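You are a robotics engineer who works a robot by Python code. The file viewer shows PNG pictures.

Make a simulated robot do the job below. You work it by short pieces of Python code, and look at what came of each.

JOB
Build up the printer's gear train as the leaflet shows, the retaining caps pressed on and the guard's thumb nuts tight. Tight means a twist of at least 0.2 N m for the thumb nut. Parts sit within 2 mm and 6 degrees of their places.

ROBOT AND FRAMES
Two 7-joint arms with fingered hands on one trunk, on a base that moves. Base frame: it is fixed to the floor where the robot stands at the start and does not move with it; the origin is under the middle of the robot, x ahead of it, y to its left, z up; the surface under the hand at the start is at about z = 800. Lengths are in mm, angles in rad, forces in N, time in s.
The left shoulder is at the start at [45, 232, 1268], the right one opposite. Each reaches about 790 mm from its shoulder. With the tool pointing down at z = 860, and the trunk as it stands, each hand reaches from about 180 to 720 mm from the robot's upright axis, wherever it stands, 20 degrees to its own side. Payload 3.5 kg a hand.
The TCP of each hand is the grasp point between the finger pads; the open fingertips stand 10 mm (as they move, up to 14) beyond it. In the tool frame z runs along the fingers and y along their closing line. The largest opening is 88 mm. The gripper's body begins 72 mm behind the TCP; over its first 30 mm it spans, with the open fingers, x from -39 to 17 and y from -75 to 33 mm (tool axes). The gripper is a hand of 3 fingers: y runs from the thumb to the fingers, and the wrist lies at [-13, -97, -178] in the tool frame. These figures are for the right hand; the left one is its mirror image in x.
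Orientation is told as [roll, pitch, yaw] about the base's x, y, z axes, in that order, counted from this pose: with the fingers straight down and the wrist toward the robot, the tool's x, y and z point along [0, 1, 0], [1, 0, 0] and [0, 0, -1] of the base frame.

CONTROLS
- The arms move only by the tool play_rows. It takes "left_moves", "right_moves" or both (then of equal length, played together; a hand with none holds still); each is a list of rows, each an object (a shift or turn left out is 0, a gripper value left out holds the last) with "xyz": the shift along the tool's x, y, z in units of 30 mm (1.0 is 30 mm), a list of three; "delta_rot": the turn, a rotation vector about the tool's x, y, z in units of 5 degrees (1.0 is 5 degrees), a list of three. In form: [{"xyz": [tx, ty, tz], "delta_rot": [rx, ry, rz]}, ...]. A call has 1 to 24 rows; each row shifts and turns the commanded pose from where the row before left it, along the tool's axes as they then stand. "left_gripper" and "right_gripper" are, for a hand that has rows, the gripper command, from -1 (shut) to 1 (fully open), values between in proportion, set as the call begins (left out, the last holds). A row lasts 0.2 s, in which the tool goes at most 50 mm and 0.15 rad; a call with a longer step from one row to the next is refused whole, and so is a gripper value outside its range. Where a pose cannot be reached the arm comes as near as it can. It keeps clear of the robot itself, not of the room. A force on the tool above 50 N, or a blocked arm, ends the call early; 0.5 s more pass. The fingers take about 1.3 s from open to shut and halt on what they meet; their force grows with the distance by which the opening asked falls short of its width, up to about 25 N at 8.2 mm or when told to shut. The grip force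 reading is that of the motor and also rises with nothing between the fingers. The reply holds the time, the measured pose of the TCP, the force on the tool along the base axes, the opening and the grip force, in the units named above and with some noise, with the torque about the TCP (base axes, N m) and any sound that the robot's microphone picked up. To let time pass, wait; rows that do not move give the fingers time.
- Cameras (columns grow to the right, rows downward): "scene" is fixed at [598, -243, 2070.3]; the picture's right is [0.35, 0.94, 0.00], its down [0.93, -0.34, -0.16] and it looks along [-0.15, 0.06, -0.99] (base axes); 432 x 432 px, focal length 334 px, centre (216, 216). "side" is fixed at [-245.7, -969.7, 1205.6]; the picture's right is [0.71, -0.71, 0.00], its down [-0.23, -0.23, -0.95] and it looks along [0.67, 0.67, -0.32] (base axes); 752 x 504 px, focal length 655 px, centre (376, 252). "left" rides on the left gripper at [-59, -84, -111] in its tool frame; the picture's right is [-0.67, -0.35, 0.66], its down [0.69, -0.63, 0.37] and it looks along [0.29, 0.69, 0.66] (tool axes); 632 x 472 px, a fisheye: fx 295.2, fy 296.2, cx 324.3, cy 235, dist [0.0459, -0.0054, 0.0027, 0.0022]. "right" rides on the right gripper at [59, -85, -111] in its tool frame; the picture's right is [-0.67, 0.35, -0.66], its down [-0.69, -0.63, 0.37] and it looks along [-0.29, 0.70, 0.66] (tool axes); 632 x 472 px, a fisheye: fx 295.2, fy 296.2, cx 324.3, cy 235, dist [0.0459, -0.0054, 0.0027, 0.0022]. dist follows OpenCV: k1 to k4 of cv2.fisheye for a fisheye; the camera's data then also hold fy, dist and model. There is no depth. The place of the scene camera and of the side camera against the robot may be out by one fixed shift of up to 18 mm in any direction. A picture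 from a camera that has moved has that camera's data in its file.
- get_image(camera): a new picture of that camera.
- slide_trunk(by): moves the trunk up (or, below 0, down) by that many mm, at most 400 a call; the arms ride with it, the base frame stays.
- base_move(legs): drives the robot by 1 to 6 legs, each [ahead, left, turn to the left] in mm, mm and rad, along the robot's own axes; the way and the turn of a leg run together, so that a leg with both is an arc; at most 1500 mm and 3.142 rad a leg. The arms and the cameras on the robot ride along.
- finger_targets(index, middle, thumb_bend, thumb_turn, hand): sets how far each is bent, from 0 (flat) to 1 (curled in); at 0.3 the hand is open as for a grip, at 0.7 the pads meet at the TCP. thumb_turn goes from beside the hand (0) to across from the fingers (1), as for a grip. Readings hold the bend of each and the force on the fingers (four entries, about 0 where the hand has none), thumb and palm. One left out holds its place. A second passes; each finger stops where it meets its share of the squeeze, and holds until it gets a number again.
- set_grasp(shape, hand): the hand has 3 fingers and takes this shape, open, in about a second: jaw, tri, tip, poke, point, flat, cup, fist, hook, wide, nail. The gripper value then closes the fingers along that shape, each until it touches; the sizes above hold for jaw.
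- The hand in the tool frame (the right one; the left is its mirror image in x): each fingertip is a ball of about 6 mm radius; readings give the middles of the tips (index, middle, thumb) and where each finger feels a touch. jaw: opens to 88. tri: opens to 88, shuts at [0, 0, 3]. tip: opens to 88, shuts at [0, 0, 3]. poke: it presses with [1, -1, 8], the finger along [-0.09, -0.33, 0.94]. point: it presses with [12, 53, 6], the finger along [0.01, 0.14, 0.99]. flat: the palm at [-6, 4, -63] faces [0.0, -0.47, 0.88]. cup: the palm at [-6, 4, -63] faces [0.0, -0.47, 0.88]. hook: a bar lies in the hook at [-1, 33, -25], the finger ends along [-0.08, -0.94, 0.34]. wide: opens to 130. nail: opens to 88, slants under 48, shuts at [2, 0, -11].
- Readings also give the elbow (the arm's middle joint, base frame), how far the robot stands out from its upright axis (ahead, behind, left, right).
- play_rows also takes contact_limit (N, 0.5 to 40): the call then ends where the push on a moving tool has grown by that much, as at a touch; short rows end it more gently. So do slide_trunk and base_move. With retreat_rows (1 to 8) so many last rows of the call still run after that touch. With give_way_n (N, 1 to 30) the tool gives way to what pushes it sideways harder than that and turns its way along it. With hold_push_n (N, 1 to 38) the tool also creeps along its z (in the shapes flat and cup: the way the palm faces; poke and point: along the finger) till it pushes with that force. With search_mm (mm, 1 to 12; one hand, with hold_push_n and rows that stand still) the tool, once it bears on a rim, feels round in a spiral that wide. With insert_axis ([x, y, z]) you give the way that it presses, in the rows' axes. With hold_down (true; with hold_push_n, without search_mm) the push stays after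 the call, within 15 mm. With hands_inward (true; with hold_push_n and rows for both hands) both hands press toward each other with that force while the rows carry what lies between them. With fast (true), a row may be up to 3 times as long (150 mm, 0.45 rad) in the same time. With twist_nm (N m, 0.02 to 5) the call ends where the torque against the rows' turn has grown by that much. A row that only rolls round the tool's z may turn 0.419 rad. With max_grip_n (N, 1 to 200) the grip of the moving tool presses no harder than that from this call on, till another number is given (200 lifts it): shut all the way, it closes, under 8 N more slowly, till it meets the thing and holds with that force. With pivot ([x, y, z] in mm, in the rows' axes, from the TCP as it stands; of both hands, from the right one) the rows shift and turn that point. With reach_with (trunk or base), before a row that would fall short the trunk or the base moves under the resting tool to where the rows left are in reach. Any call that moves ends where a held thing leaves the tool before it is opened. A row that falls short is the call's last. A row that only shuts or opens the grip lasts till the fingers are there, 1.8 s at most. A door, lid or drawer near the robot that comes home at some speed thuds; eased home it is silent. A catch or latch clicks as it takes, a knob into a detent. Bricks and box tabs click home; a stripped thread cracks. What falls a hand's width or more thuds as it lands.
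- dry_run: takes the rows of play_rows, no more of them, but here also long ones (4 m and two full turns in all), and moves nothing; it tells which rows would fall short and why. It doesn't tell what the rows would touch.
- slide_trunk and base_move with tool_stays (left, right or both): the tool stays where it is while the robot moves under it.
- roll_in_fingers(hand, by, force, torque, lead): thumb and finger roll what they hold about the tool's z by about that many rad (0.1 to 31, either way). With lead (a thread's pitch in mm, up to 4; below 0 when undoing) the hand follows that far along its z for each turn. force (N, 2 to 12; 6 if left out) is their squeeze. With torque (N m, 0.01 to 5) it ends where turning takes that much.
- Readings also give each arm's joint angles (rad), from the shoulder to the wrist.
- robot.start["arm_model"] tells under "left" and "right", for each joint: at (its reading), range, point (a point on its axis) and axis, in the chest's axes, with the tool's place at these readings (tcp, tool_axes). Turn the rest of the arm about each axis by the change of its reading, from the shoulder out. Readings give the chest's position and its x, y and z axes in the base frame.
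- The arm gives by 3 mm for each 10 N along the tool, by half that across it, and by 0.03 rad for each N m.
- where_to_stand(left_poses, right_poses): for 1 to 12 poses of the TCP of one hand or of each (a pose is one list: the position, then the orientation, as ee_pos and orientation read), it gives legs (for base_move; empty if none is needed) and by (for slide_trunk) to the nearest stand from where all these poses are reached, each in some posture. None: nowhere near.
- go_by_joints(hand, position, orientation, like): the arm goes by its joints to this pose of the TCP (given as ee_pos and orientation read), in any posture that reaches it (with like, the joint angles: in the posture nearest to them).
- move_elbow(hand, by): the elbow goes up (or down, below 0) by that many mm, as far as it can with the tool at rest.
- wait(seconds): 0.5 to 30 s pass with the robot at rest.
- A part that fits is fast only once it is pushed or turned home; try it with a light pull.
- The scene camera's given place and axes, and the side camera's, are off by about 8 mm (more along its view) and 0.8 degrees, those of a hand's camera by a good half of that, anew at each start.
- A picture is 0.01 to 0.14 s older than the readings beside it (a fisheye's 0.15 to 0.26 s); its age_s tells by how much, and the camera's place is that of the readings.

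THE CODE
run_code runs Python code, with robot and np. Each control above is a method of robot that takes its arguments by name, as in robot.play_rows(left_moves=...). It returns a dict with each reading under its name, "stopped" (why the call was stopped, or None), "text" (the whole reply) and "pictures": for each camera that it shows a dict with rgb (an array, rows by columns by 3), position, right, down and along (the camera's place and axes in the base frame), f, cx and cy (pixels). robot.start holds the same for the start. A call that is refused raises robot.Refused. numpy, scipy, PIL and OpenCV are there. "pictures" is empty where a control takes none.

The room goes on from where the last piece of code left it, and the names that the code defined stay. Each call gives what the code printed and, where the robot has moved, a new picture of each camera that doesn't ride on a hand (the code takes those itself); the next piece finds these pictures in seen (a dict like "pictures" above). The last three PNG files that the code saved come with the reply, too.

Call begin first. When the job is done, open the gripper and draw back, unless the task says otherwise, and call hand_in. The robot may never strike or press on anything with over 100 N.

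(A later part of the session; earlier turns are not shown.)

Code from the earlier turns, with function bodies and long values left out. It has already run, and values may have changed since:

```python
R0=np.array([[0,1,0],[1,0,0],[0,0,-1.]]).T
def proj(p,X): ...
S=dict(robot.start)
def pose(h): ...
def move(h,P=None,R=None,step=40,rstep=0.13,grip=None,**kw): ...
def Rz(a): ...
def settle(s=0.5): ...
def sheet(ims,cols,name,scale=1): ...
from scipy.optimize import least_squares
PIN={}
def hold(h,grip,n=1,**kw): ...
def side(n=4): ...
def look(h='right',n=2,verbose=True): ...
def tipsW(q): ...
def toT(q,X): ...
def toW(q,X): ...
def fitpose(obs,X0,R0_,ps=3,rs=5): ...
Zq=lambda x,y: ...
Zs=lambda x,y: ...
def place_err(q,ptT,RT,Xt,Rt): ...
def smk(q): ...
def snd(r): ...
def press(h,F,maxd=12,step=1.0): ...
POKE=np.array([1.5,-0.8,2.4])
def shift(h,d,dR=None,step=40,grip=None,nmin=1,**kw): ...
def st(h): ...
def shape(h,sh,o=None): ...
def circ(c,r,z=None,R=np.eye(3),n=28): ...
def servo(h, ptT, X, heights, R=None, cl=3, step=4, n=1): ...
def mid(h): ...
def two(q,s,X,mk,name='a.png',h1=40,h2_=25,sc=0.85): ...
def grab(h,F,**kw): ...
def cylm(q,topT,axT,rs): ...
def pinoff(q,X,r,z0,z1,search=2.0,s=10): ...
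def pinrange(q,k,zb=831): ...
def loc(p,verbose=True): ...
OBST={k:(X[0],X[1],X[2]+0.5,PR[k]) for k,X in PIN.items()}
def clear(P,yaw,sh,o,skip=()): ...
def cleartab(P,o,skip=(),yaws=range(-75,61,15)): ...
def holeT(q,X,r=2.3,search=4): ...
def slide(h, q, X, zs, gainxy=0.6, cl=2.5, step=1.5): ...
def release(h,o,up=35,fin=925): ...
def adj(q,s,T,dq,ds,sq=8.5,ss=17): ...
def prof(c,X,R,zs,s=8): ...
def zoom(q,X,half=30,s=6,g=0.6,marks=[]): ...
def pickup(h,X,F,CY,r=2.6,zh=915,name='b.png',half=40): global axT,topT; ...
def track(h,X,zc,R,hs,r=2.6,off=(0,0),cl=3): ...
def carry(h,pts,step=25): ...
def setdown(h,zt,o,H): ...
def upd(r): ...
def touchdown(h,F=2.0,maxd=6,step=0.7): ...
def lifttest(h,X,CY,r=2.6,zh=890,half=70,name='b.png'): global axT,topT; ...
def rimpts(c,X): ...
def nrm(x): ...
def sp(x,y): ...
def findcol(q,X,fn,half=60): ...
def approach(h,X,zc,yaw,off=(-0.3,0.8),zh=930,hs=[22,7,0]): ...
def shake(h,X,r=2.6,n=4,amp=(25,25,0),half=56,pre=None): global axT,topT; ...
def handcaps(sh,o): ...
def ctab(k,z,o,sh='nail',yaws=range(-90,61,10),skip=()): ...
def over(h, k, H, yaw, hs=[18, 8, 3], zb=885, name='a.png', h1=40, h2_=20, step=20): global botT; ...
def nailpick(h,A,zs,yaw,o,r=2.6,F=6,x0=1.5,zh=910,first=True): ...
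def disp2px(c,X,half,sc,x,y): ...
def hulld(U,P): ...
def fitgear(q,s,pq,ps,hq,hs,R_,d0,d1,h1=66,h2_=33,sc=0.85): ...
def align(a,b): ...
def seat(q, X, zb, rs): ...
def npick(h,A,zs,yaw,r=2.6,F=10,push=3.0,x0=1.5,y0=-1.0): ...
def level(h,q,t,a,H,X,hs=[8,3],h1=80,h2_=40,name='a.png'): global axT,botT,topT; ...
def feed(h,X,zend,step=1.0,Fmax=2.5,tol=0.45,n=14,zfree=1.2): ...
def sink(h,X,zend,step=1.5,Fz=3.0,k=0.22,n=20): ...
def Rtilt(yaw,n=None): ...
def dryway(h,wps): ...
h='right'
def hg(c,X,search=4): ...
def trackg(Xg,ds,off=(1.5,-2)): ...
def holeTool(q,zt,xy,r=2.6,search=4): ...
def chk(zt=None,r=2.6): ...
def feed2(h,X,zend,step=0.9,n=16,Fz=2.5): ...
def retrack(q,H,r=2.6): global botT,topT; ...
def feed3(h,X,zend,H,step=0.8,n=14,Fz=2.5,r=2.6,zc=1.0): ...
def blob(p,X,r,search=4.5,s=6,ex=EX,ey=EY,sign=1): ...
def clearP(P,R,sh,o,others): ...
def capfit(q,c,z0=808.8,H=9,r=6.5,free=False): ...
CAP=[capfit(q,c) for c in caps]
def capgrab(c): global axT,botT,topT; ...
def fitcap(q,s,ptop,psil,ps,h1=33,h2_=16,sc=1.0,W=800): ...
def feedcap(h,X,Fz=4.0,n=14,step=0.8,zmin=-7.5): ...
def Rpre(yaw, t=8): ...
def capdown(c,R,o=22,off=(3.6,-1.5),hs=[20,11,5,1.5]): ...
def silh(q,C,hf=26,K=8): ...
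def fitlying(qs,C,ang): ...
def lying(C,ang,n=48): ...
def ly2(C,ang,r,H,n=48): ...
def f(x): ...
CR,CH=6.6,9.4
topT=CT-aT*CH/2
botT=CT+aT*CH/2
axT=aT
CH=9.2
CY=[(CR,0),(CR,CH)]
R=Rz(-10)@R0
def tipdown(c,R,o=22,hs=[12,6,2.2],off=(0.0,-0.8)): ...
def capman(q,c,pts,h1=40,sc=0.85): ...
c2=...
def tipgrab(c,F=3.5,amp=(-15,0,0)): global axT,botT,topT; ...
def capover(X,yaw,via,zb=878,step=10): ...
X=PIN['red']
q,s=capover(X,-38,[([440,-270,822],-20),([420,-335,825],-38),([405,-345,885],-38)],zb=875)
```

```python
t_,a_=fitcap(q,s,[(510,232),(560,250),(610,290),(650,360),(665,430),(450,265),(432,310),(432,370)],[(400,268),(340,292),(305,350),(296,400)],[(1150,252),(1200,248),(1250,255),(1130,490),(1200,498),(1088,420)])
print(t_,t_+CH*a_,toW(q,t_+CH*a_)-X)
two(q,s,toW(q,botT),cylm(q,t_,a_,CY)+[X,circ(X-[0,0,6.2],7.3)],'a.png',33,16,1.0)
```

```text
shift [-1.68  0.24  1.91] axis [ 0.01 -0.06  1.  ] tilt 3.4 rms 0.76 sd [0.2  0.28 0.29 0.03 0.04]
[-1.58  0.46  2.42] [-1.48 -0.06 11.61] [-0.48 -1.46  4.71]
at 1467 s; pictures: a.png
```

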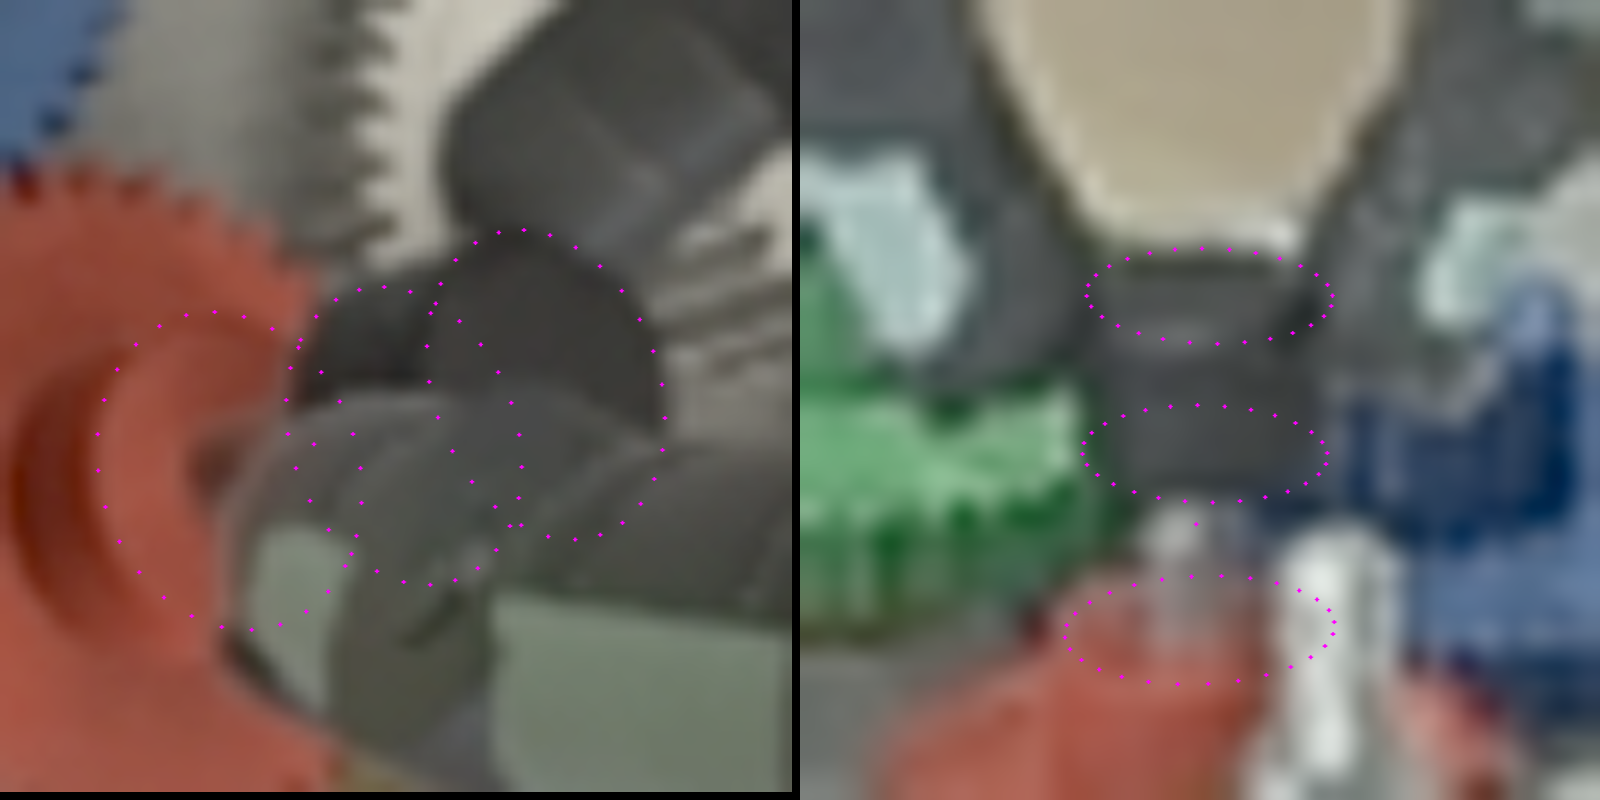

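```python
topT,axT=t_.copy(),np.array([0.0,-0.02,1.0]); botT=t_+CH*a_; topT=botT-CH*axT
def feedcap(h,X,Fz=2.5,n=16,step=0.9,zmin=-5.0):
    q=look(h,1,False); f=np.zeros(3); print('start',toW(q,botT)-X)
    for i in range(n):
        b=toW(q,botT); e=X[:2]-b[:2]
        if b[2]<=X[2]+zmin: break
        dz=-step
        if X[2]+0.5<b[2]<X[2]+2.8 and np.linalg.norm(e)>0.6 and i<6 and f[2]<0.6: dz=0
        r=shift(h,[*(0.55*e),dz]); q=look(h,1,False); b=toW(q,botT); f=np.array(S[h+'_mean force'])
        print('  ',b-X,f,S[h+'_finger forces'][0],S[h+'_opening'])
        if f[2]>Fz or np.linalg.norm(f[:2])>2.5 or S[h+'_finger forces'][0]<1: break
    return q
q=feedcap(h,X+[-0.3,0.3,0]); s=side(10); two(q,s,toW(q,botT),cylm(q,topT,axT,CY)+[X],'a.png',33,16)
```

```text
start [-0.18 -1.75  4.72]
   [-0.24 -1.28  4.23] [ 0.24  0.27 -0.1 ] 2.8 7.0
   [-0.3  -0.01  2.76] [ 0.04 -0.26 -0.34] 2.9 7.0
   [0.1  0.01 1.74] [0.08 0.1  0.22] 3.1 6.7
   [-0.22 -0.37  0.37] [-0.06 -0.36  0.21] 3.3 8.0
   [ 0.81 -0.35 -0.23] [0.   0.34 0.53] 3.1 8.0
   [ 0.59 -0.1  -1.14] [-0.29  0.42  0.18] 3.0 8.1
   [ 0.32 -0.04 -2.63] [ 0.2  -0.46  0.26] 3.1 8.1
   [-0.56 -0.67 -2.83] [0.11 0.18 0.05] 3.0 8.1
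   [-0.44 -0.3  -3.35] [-0.16  0.17  0.01] 3.2 8.1
   [ 0.09  0.05 -5.01] [-1.06  0.79  0.28] 2.7 8.1
at 1477 s; pictures: scene, side, a.png
```

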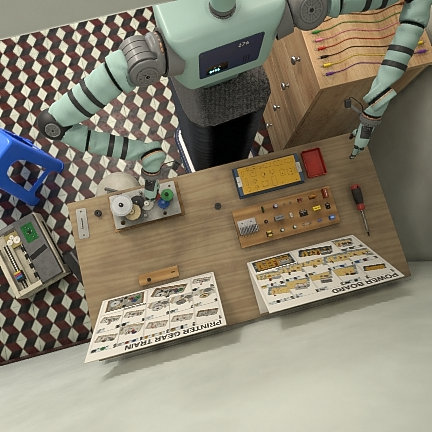

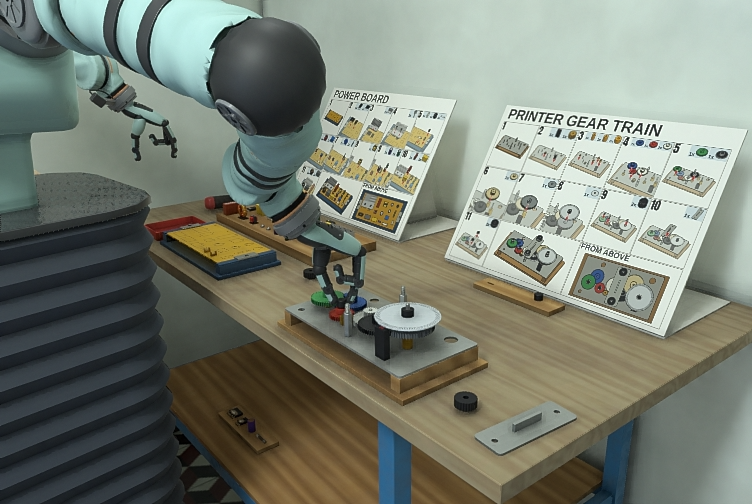

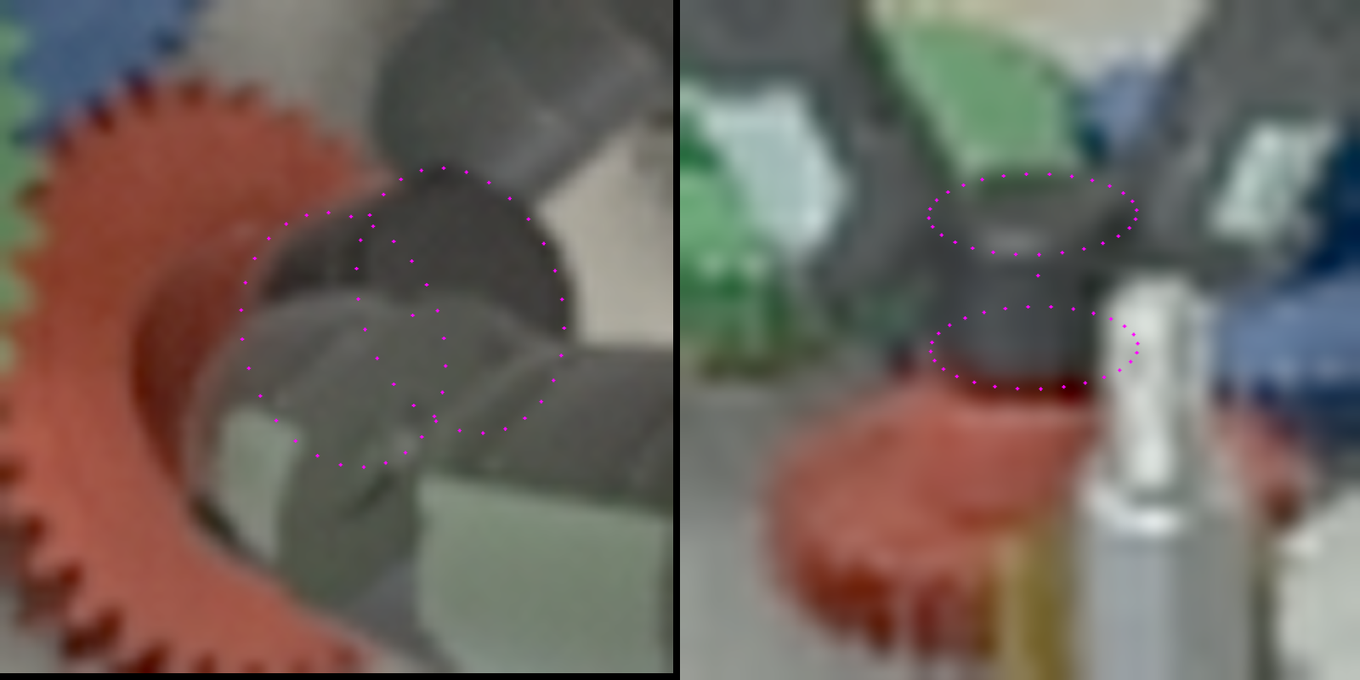

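```python
q=release(h,22,up=40,fin=None); s=side(8); X=PIN['red']
i1=zoom(s,X,16,16,marks=seat(q,X,845.8,[(CR,0),(CR,CH)]))
OBST['redC']=(X[0],X[1],856,7)
R=Rz(-45)@R0; print(clearP([*CAP[2][:2],812],R,'tip',22,[]))
print(dryway(h,[([400,-400,905],R),([*CAP[2][:2],860],R),([*CAP[2][:2],810],R)]).split('\n')[0])
move(h,[400,-400,910],R,step=25); move(h,[555,-505,868],R,step=22); q=look(h,3); c3=capfit(q,CAP[2],H=CH-0.3,r=6.8); print(c3)
if np.linalg.norm(c3-CAP[2])>2: c3=CAP[2].copy()
move(h,[c3[0],c3[1],845],R,step=8,contact_limit=4); q=look(h,3); s=side(6)
sheet([zoom(q,c3,40,8,marks=seat(q,c3,808.8,[(CR,0),(CR,CH)])),i1],2,'a.png')
```

```text
released 21.0 [-0.22, -0.14, 0.22]
(np.float64(18.9), 99)
every row is in reach
loc n 32 [] pins [] [] d [-0.21  0.32 -0.55  0.33 -0.11 -0.63]
  tcp vis [ 554.47 -504.92  870.72] [ -0.21  -0.48 -45.16] read [ 554.5 -504.7  871.1]
  capfit [0.66 0.15 6.8  8.9 ] 2.7
[ 570.54 -491.77  808.8 ]
loc n 28 [] pins [] [] d [-0.11  1.12 -0.37  0.2  -0.17 -1.14]
  tcp vis [ 571.16 -491.49  844.99] [  0.25  -0.09 -44.65] read [ 571.6 -492.3  846.2]
at 1489 s; pictures: scene, side, a.png
```

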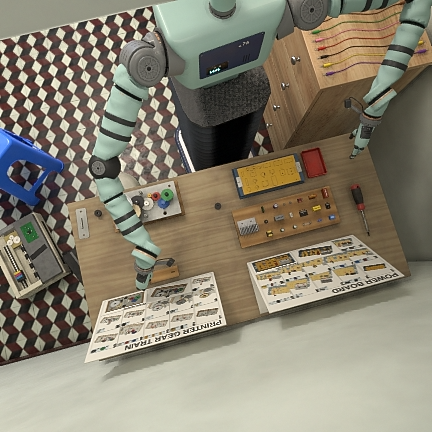

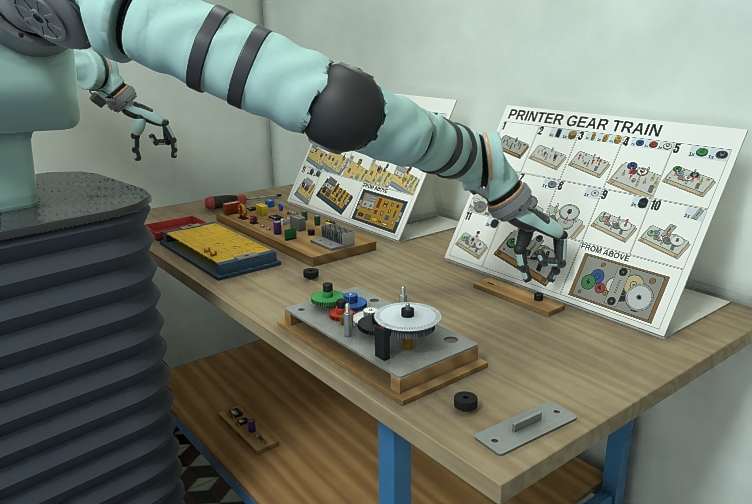

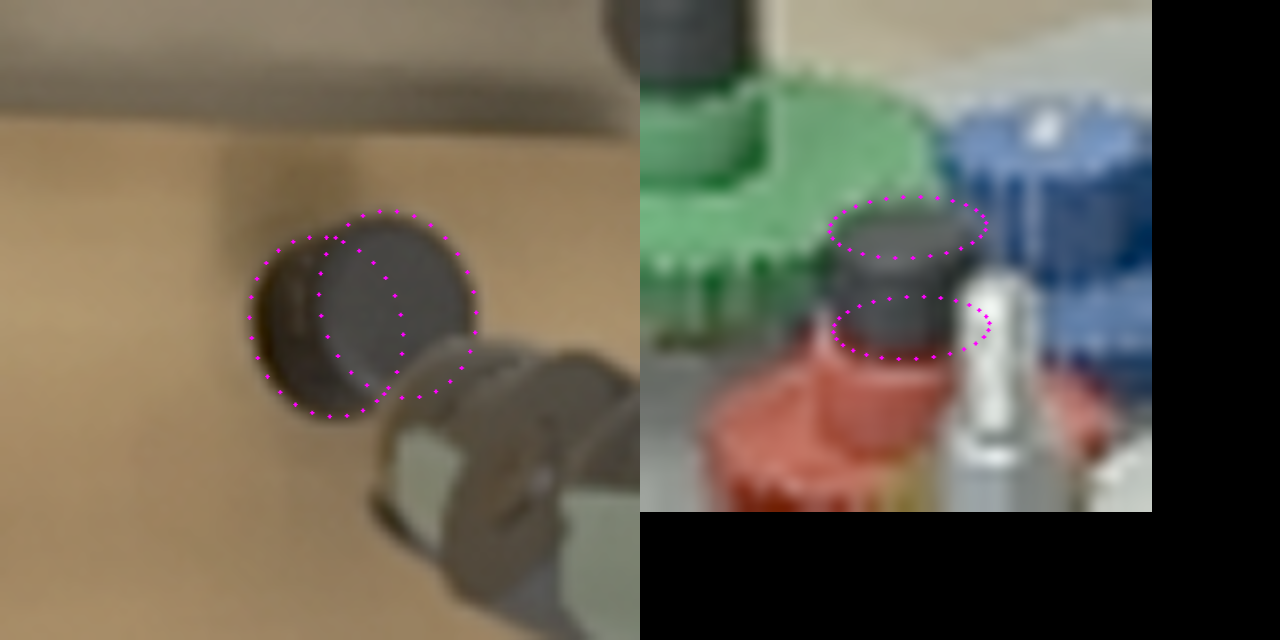

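```python
q,s=tipdown(c3,R,hs=[14,7,2.2])
```

```text
at [-0.35 -0.35 13.41] d [ 0.26  0.69 -0.52] F [-0.04, 0.04, 0.27]
  at [-0.05  0.3   6.86] d [0.16 1.2  0.33] F [0.02, -0.43, -0.18]
  at [-0.08  0.04  2.84] d [-0.06  0.76 -1.29] F [-0.15, 0.16, 0.16]
   [ 0.08 -0.94  3.96] [-0.07, -0.21, -0.05]
   [ 0.66 -1.22  3.23] [-0.32, 0.28, 0.0]
   [ 0.04 -1.03  2.85] [0.04, 0.32, 0.19]
cap in tool [ 0.13 -1.03  2.96] [[1.4, 16.2, 3.9], [-7.2, -3.1, -38.7], [0.7, -18.3, 2.4]]
at 1498 s; pictures: scene, side, a.png
```

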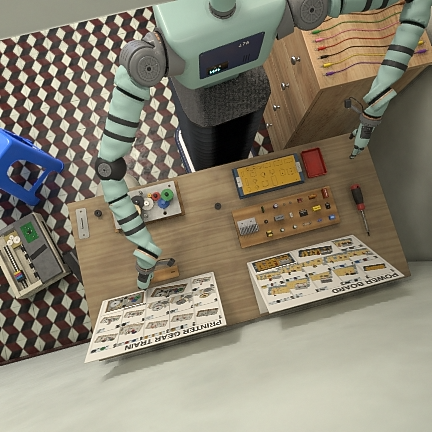

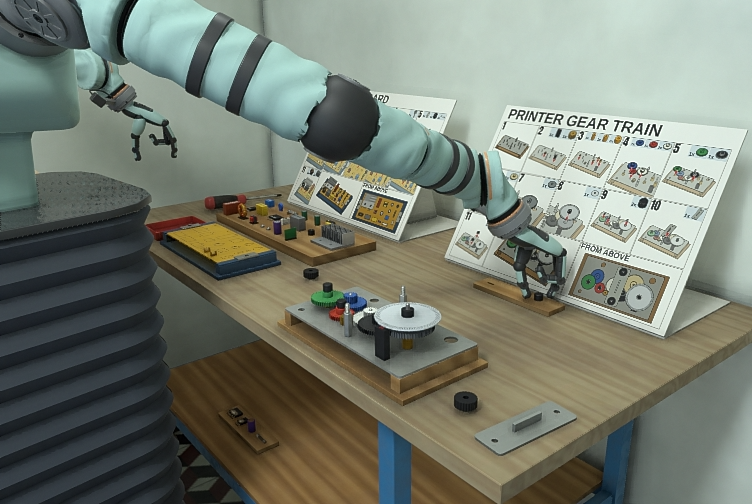

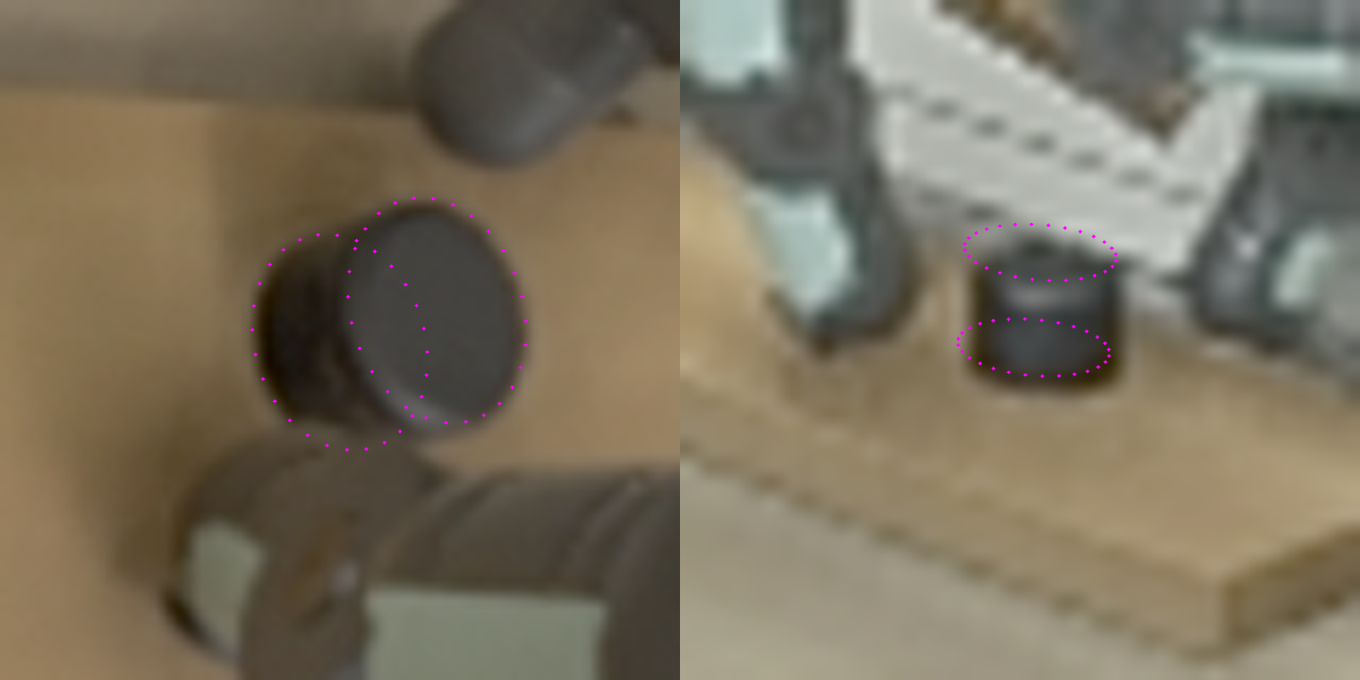

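```python
c3=c3+[0,0,-1.0]+q['Rv']@np.array([-0.8,0.4,0]); print(toT(q,c3))
shift(h,q['Rv']@np.array([-1.0,0,0])); touchdown(h,0.5,3,0.7); q=look(h,2,False); print(toT(q,c3))
s=side(6); two(q,s,c3,seat(q,c3,c3[2],[(CR,0),(CR,CH)]),'a.png',40,20)
```

```text
[-0.7  -0.64 10.76]
   z [570.2, -493.0, 817.6] [0.17, -0.1, 1.0] [0.0, 0.0, 0.0, 0.0, 0.8, 0.1] [None, None, [4.4, -20.0, 9.4]]
[ 0.51 -0.18  9.82]
at 1500 s; pictures: scene, side, a.png
```

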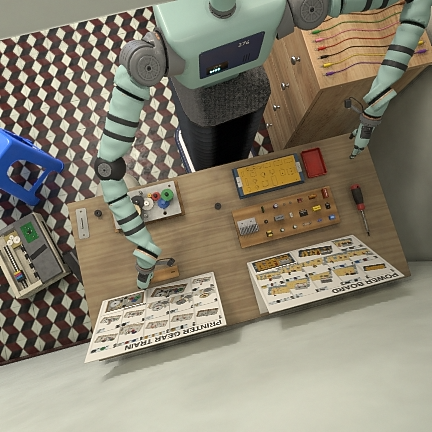

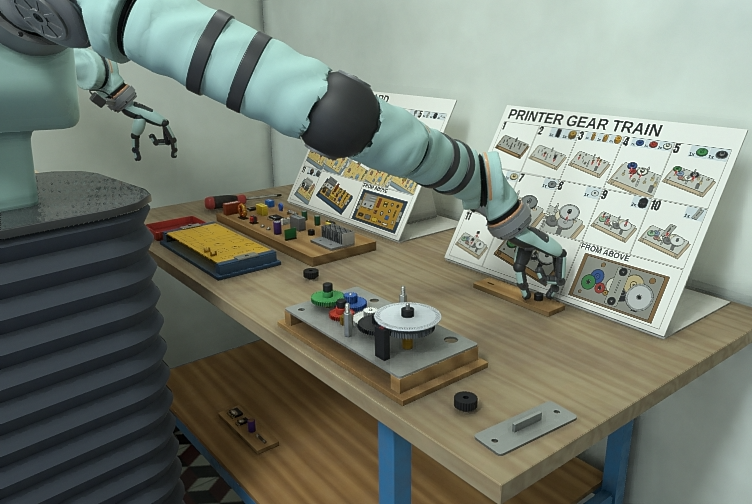

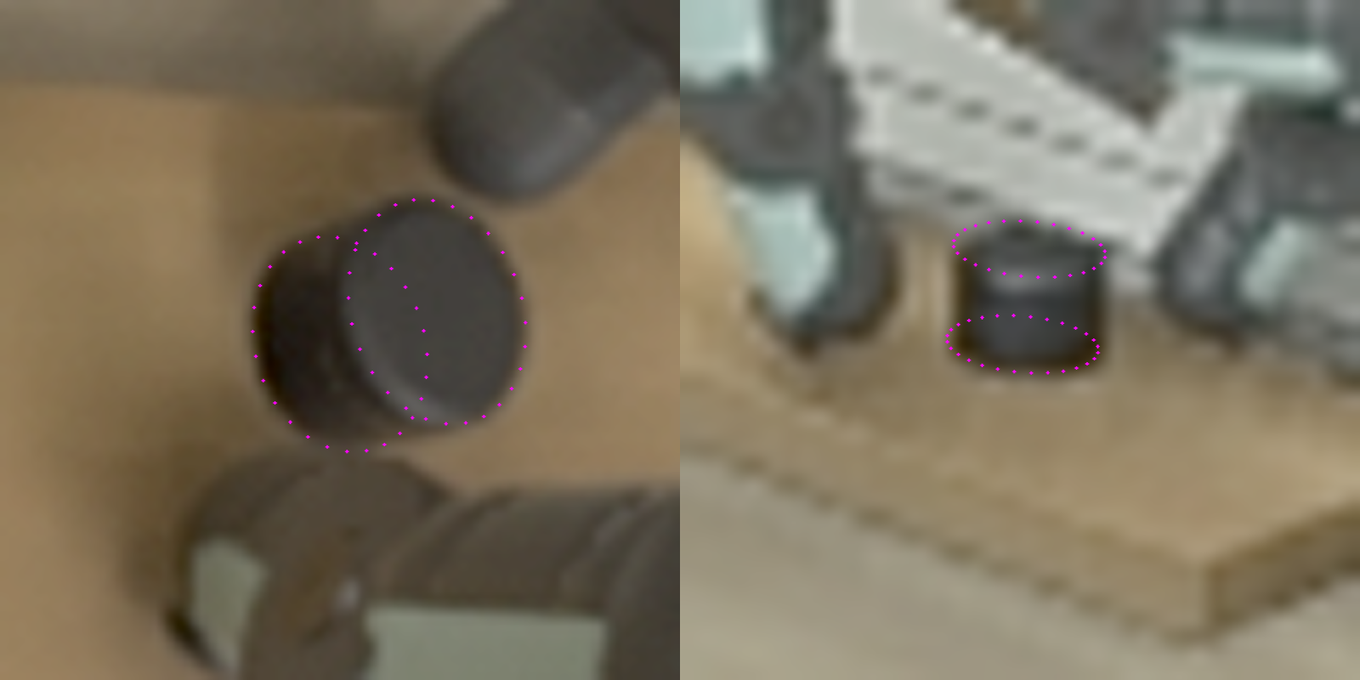

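```python
hold(h,-1,1,max_grip_n=3.5); settle(0.5); print(S[h+'_opening'],S[h+'_fingertips'],S[h+'_finger forces'],S[h+'_touch'],S[h+'_mean force'])
q=look(h,2,False); botT=toT(q,c3); botT[1]=mid(h)[1]; axT=q['Rv'].T@np.array([0,0,-1.]); topT=botT-CH*axT; print(botT)
ims=[zoom(q,toW(q,botT),40,7,g=0.5,marks=cylm(q,topT,axT,CY))]
shift(h,[0,0,5],step=2); q=look(h,2,False); ims.append(zoom(q,toW(q,botT),40,7,g=0.5,marks=cylm(q,topT,axT,CY)))
shift(h,[-45,0,0],step=10); q=look(h,2,False); s=side(6); print(S[h+'_fingertips'],S[h+'_finger forces'],S[h+'_touch'])
ims+=[zoom(q,toW(q,botT),40,7,g=0.5,marks=cylm(q,topT,axT,CY)),zoom(s,toW(q,botT),20,14,marks=cylm(q,topT,axT,CY))]
sheet(ims,2,'a.png')
```

```text
11.7 [[0.1, 12.2, 2.6], [-8.0, -3.5, -42.7], [0.0, -11.7, 1.0]] [3.8, 0.0, 0.0, 0.0, 4.7, 0.0] [[0.0, 7.3, 3.4], None, [1.2, -8.2, 4.3]] [-0.26, 0.18, 1.06]
[ 0.44  0.9  10.12]
[[0.1, 12.2, 2.6], [-6.9, -3.4, -44.8], [-0.7, -10.4, 3.4]] [3.5, 0.1, 0.0, 0.1, 3.3, 0.2] [[0.3, 7.0, 3.9], None, [0.0, -7.4, 4.3]]
at 1505 s; pictures: scene, side, a.png
```

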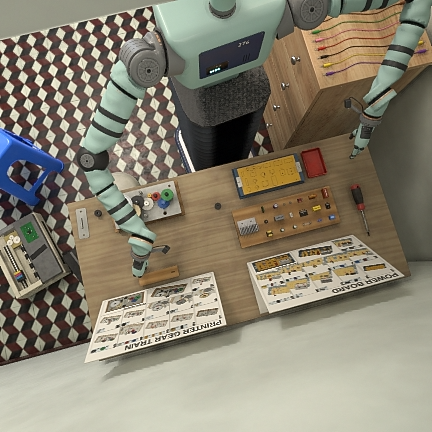

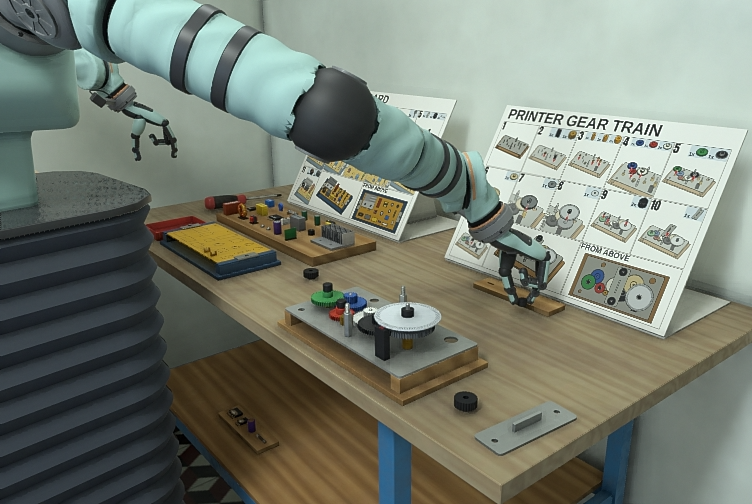

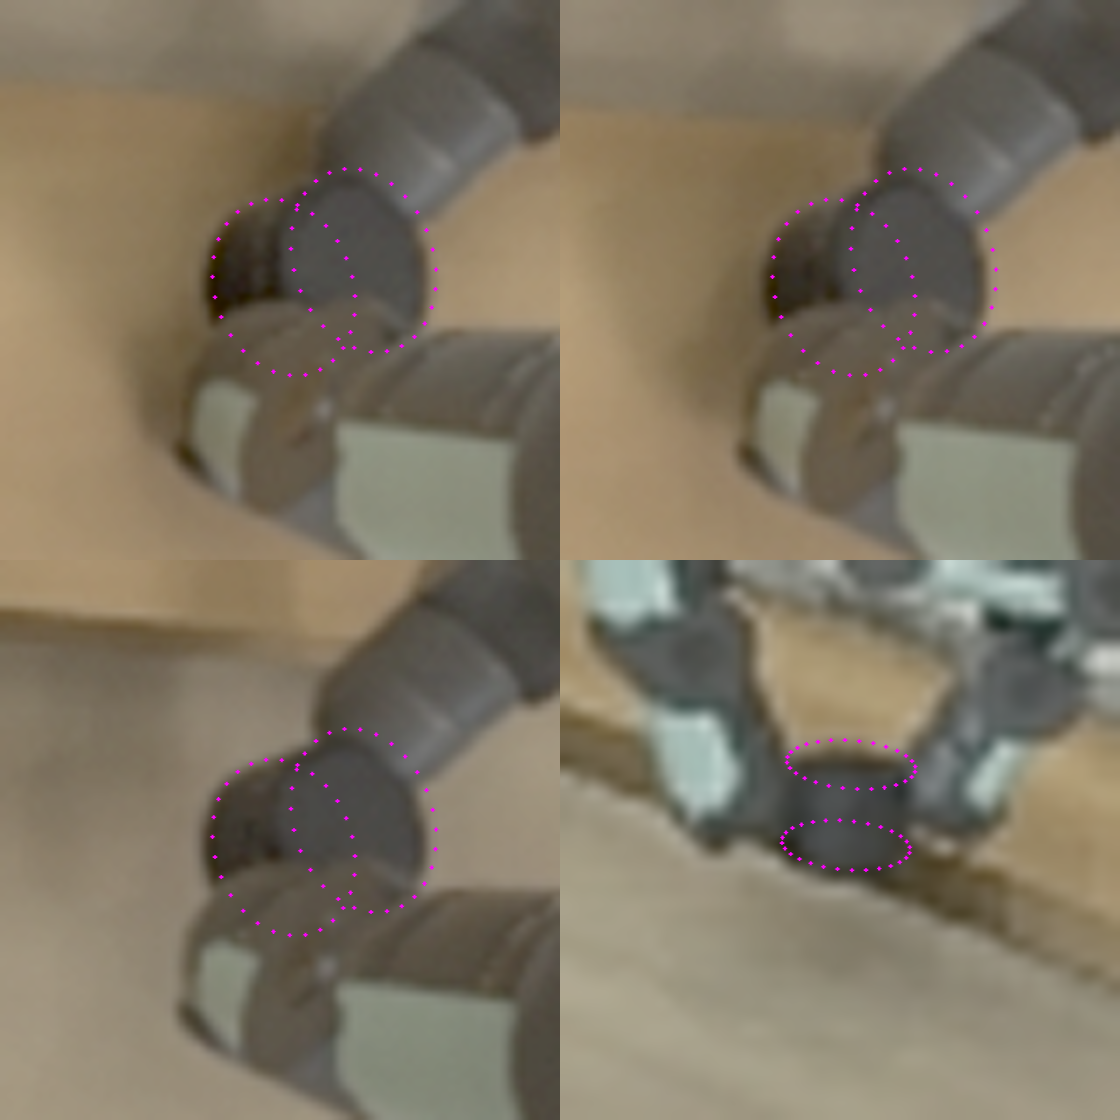

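```python
topT=topT+[0,-0.5,0.7]; botT=topT+CH*axT; X=PIN['grey']
q,s=capover(X,-45,[([420,-510,826],-45),([410,-510,912],-45)],zb=906,step=11)
```

```text
[3.3, 0.0, 0.0, 0.0, 3.2, 0.0] [0.1, 12.2, 2.6] [-0.7, -10.4, 3.4]
[3.3, 0.1, 0.1, 0.0, 3.3, 0.0] [0.1, 12.2, 2.6] [-0.7, -10.4, 3.4]
[3.2, 0.0, 0.1, 0.1, 3.1, 0.0]
  at [ 0.19 -0.9  12.96] d [-0.68  0.34 -0.08] F [0.25, 0.14, 0.11]
  at [-0.33 -0.11  6.04] d [-1.45  0.44 -0.08] F [0.68, -0.02, 0.22]
[[0.1, 12.2, 2.6], [-6.9, -3.4, -44.8], [-0.4, -11.0, 2.9]] [[-0.1, 6.7, 3.7], None, [0.0, -6.8, 2.9]] [46.3, -535.2, 1301.9]
at 1516 s; pictures: scene, side, a.png
```

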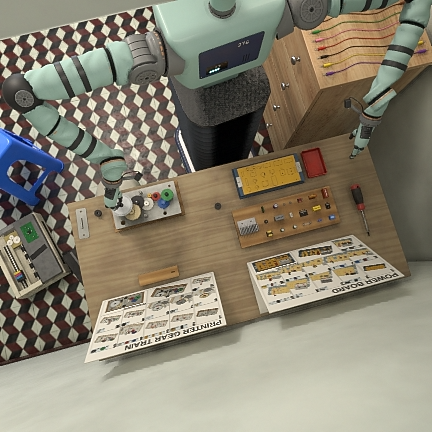

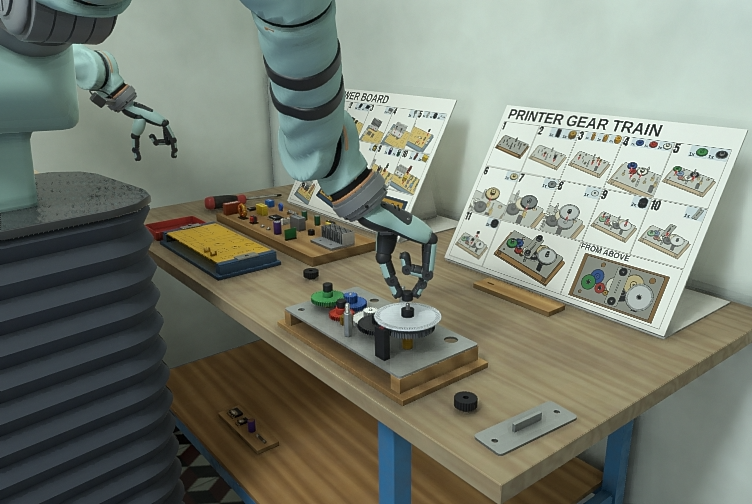

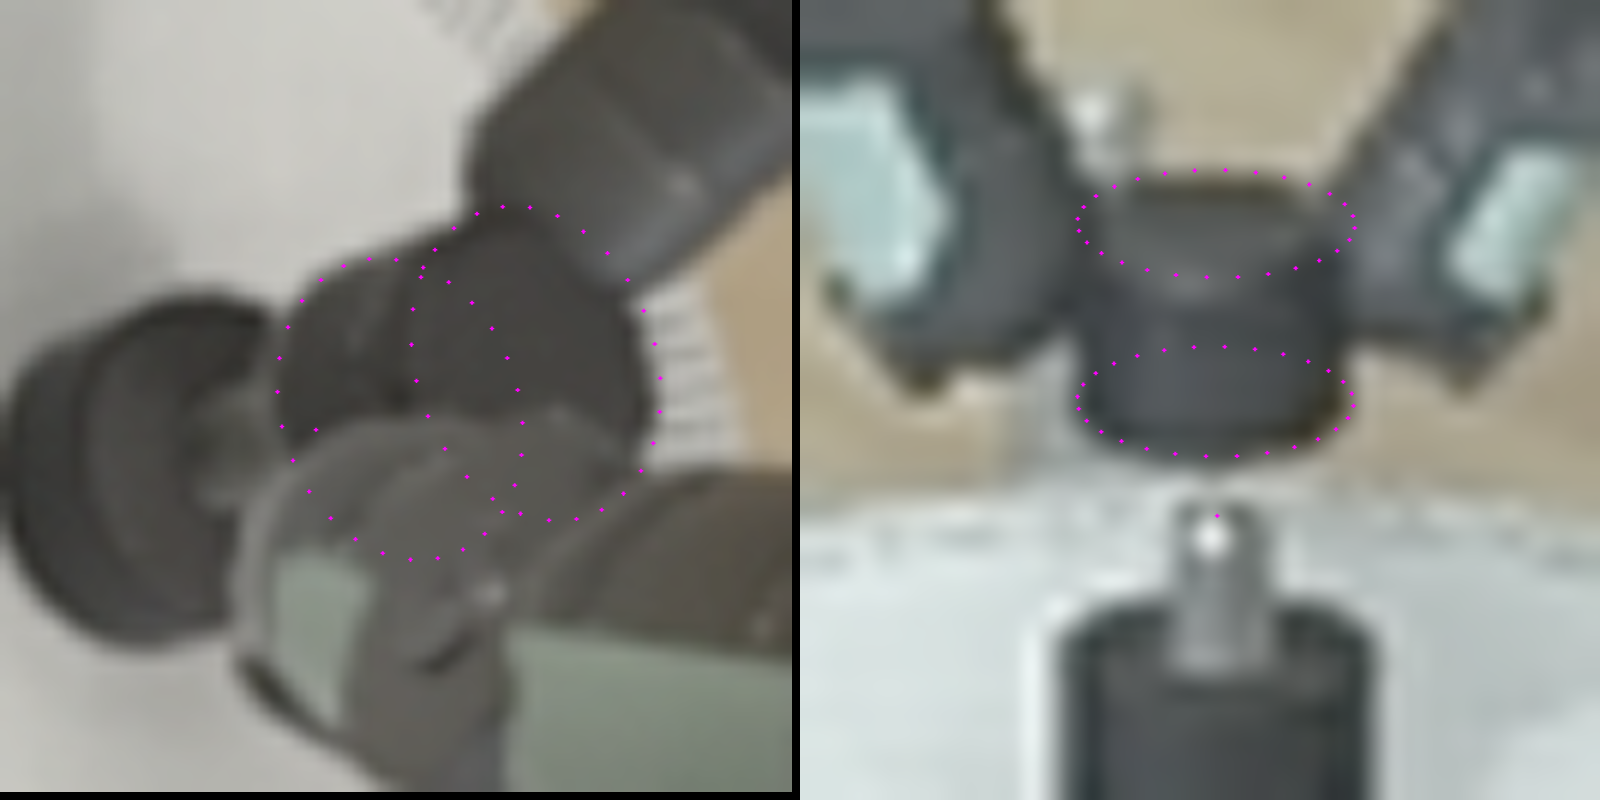

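```python
topT=topT+[0,-0.2,0.3]; botT=topT+CH*axT
q=feedcap(h,X+[0.2,-0.2,0],n=18); s=side(10); two(q,s,toW(q,botT),cylm(q,topT,axT,CY)+[X],'a.png',33,16)
```

```text
start [-0.63  0.19  5.78]
   [0.18 0.4  4.31] [-0.08  0.09  0.4 ] 3.3 10.4
   [0.19 0.65 3.75] [-0.32  0.08 -0.38] 3.3 10.4
   [-0.4  -0.09  2.91] [-0.14 -0.24  0.11] 3.3 10.4
   [ 0.02 -0.03  1.34] [ 0.05 -0.05  0.05] 3.2 10.4
   [0.02 0.12 0.74] [-0.15  0.05  0.09] 3.3 10.4
   [-0.89 -0.33  0.27] [0.13 0.03 0.45] 3.4 10.4
   [-0.07 -0.6  -0.39] [-0.23  0.15  0.07] 3.3 10.4
   [ 0.08  0.29 -1.01] [-0.17 -0.18  0.02] 3.3 10.4
   [ 0.23  0.23 -1.52] [ 0.11  0.26 -0.31] 3.3 10.4
   [-0.29 -0.16 -3.21] [-0.18  0.44 -0.42] 3.3 10.4
   [ 0.31 -0.17 -3.91] [-0.52  0.71 -0.02] 3.1 10.5
   [ 0.59  0.13 -4.55] [-0.08  0.1   0.06] 3.3 10.5
   [-0.03  0.47 -6.01] [0.5  0.24 0.54] 3.8 10.5
at 1530 s; pictures: scene, side, a.png
```

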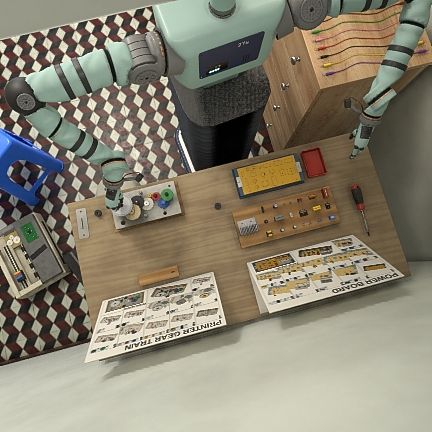

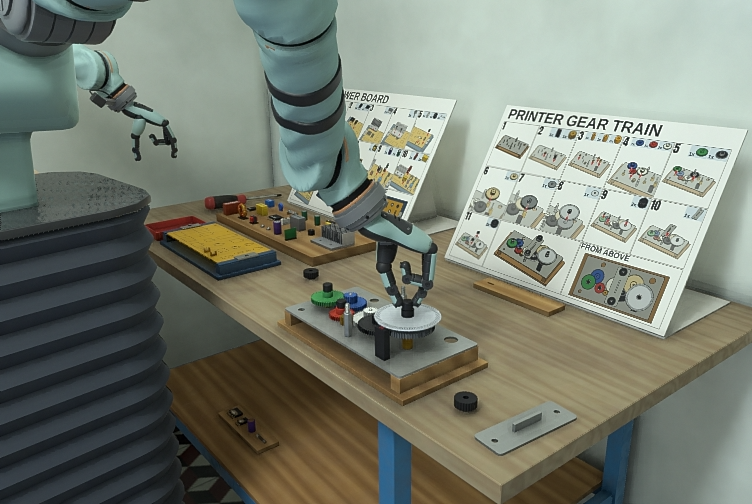

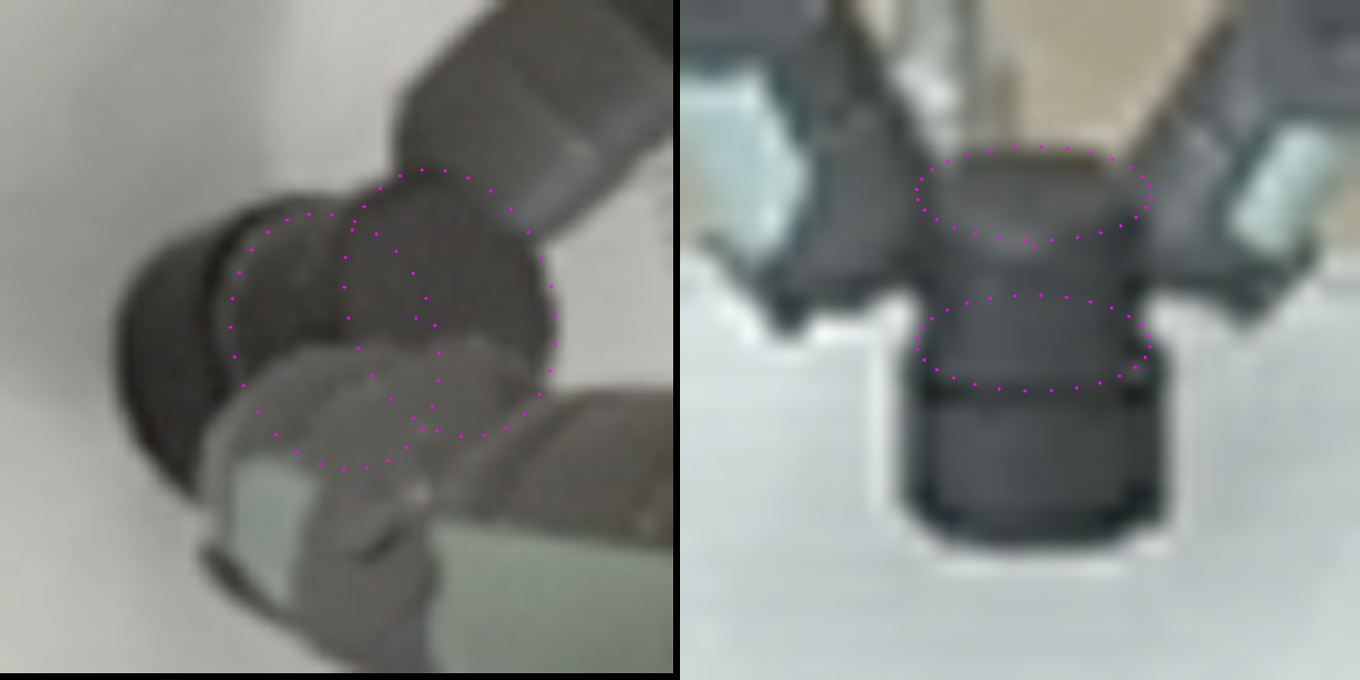

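```python
q=release(h,22,up=40,fin=None); shape(h,'poke'); print(S[h+'_fingertips'],POKE)
def pokecap(X,ztop,yaw,Fmax=14,zh=935):
    R=Rz(yaw)@R0; T=np.array([X[0],X[1],ztop]); pt=np.array(POKE)+[0,0,6.5]
    P,_=pose(h); move(h,[P[0],P[1],max(zh,P[2])],step=20); move(h,[*(T-R@pt)[:2],zh],R,step=20,rstep=0.08); move(h,T-R@pt+[0,0,24],R,step=12)
    q=servo(h,pt,T,[12,5,2],R,cl=3.5); s=side(4); i1=zoom(s,T,20,14,marks=[T]); i2=zoom(q,T,40,7,marks=[T]); sn=False
    for i in range(16):
        r=shift(h,[0,0,-0.8],step=0.4); r2=settle(); f=S[h+'_mean force']; sn=sn or 'snap' in r['text']+r2['text']; print('  ',S[h+'_ee_pos'],f,S[h+'_touch'])
        if sn or f[2]>Fmax or np.hypot(f[0],f[1])>6: break
    s=side(4); i3=zoom(s,T,20,14,marks=[T])
    shift(h,[0,0,25],step=5); sheet([i2,i1,i3],3,'a.png'); return sn
print(pokecap(PIN['grey'],891.5,-30,zh=940))
```

```text
released 21.6 [0.05, -0.46, 0.08]
[[2.2, -0.9, 1.0], [-8.1, -2.8, -40.2], [5.4, -2.6, -34.5]] [ 1.5 -0.8  2.4]
  at [-0.6   0.59 12.21] d [-0.79  0.43 -0.06] F [-0.07, -0.2, -0.13]
  at [ 0.45 -0.08  5.7 ] d [-1.27  0.42 -0.01] F [0.04, 0.51, -0.27]
  at [ 0.07 -0.32  1.39] d [-0.82 -0.07 -0.14] F [0.01, -0.35, -0.32]
   [285.5, -487.7, 901.6] [-0.34, 0.29, 1.16] [[4.5, 3.9, 10.5], None, None]
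   [284.3, -487.3, 900.7] [0.04, -0.06, 1.37] [[4.6, 1.3, 7.8], None, None]
   [285.1, -488.3, 900.9] [1.23, 0.1, 2.48] [[4.3, 1.4, 8.5], None, None]
   [284.8, -487.7, 901.0] [-0.75, 0.17, 4.18] [[4.1, 2.6, 7.7], None, None]
   [283.5, -486.5, 902.5] [-1.18, 0.49, 7.85] [[4.6, 3.1, 7.6], None, None]
   [285.0, -485.3, 901.3] [-1.39, -0.42, 11.83] [[3.5, 4.2, 8.6], None, None]
   [284.3, -485.9, 901.5] [0.71, -0.51, 10.95] [[2.6, 4.5, 8.0], None, None]
   [284.4, -487.9, 899.9] [2.24, 0.05, 14.3] [[3.3, 3.2, 10.1], None, None]
False
at 1557 s; pictures: scene, side, a.png
```

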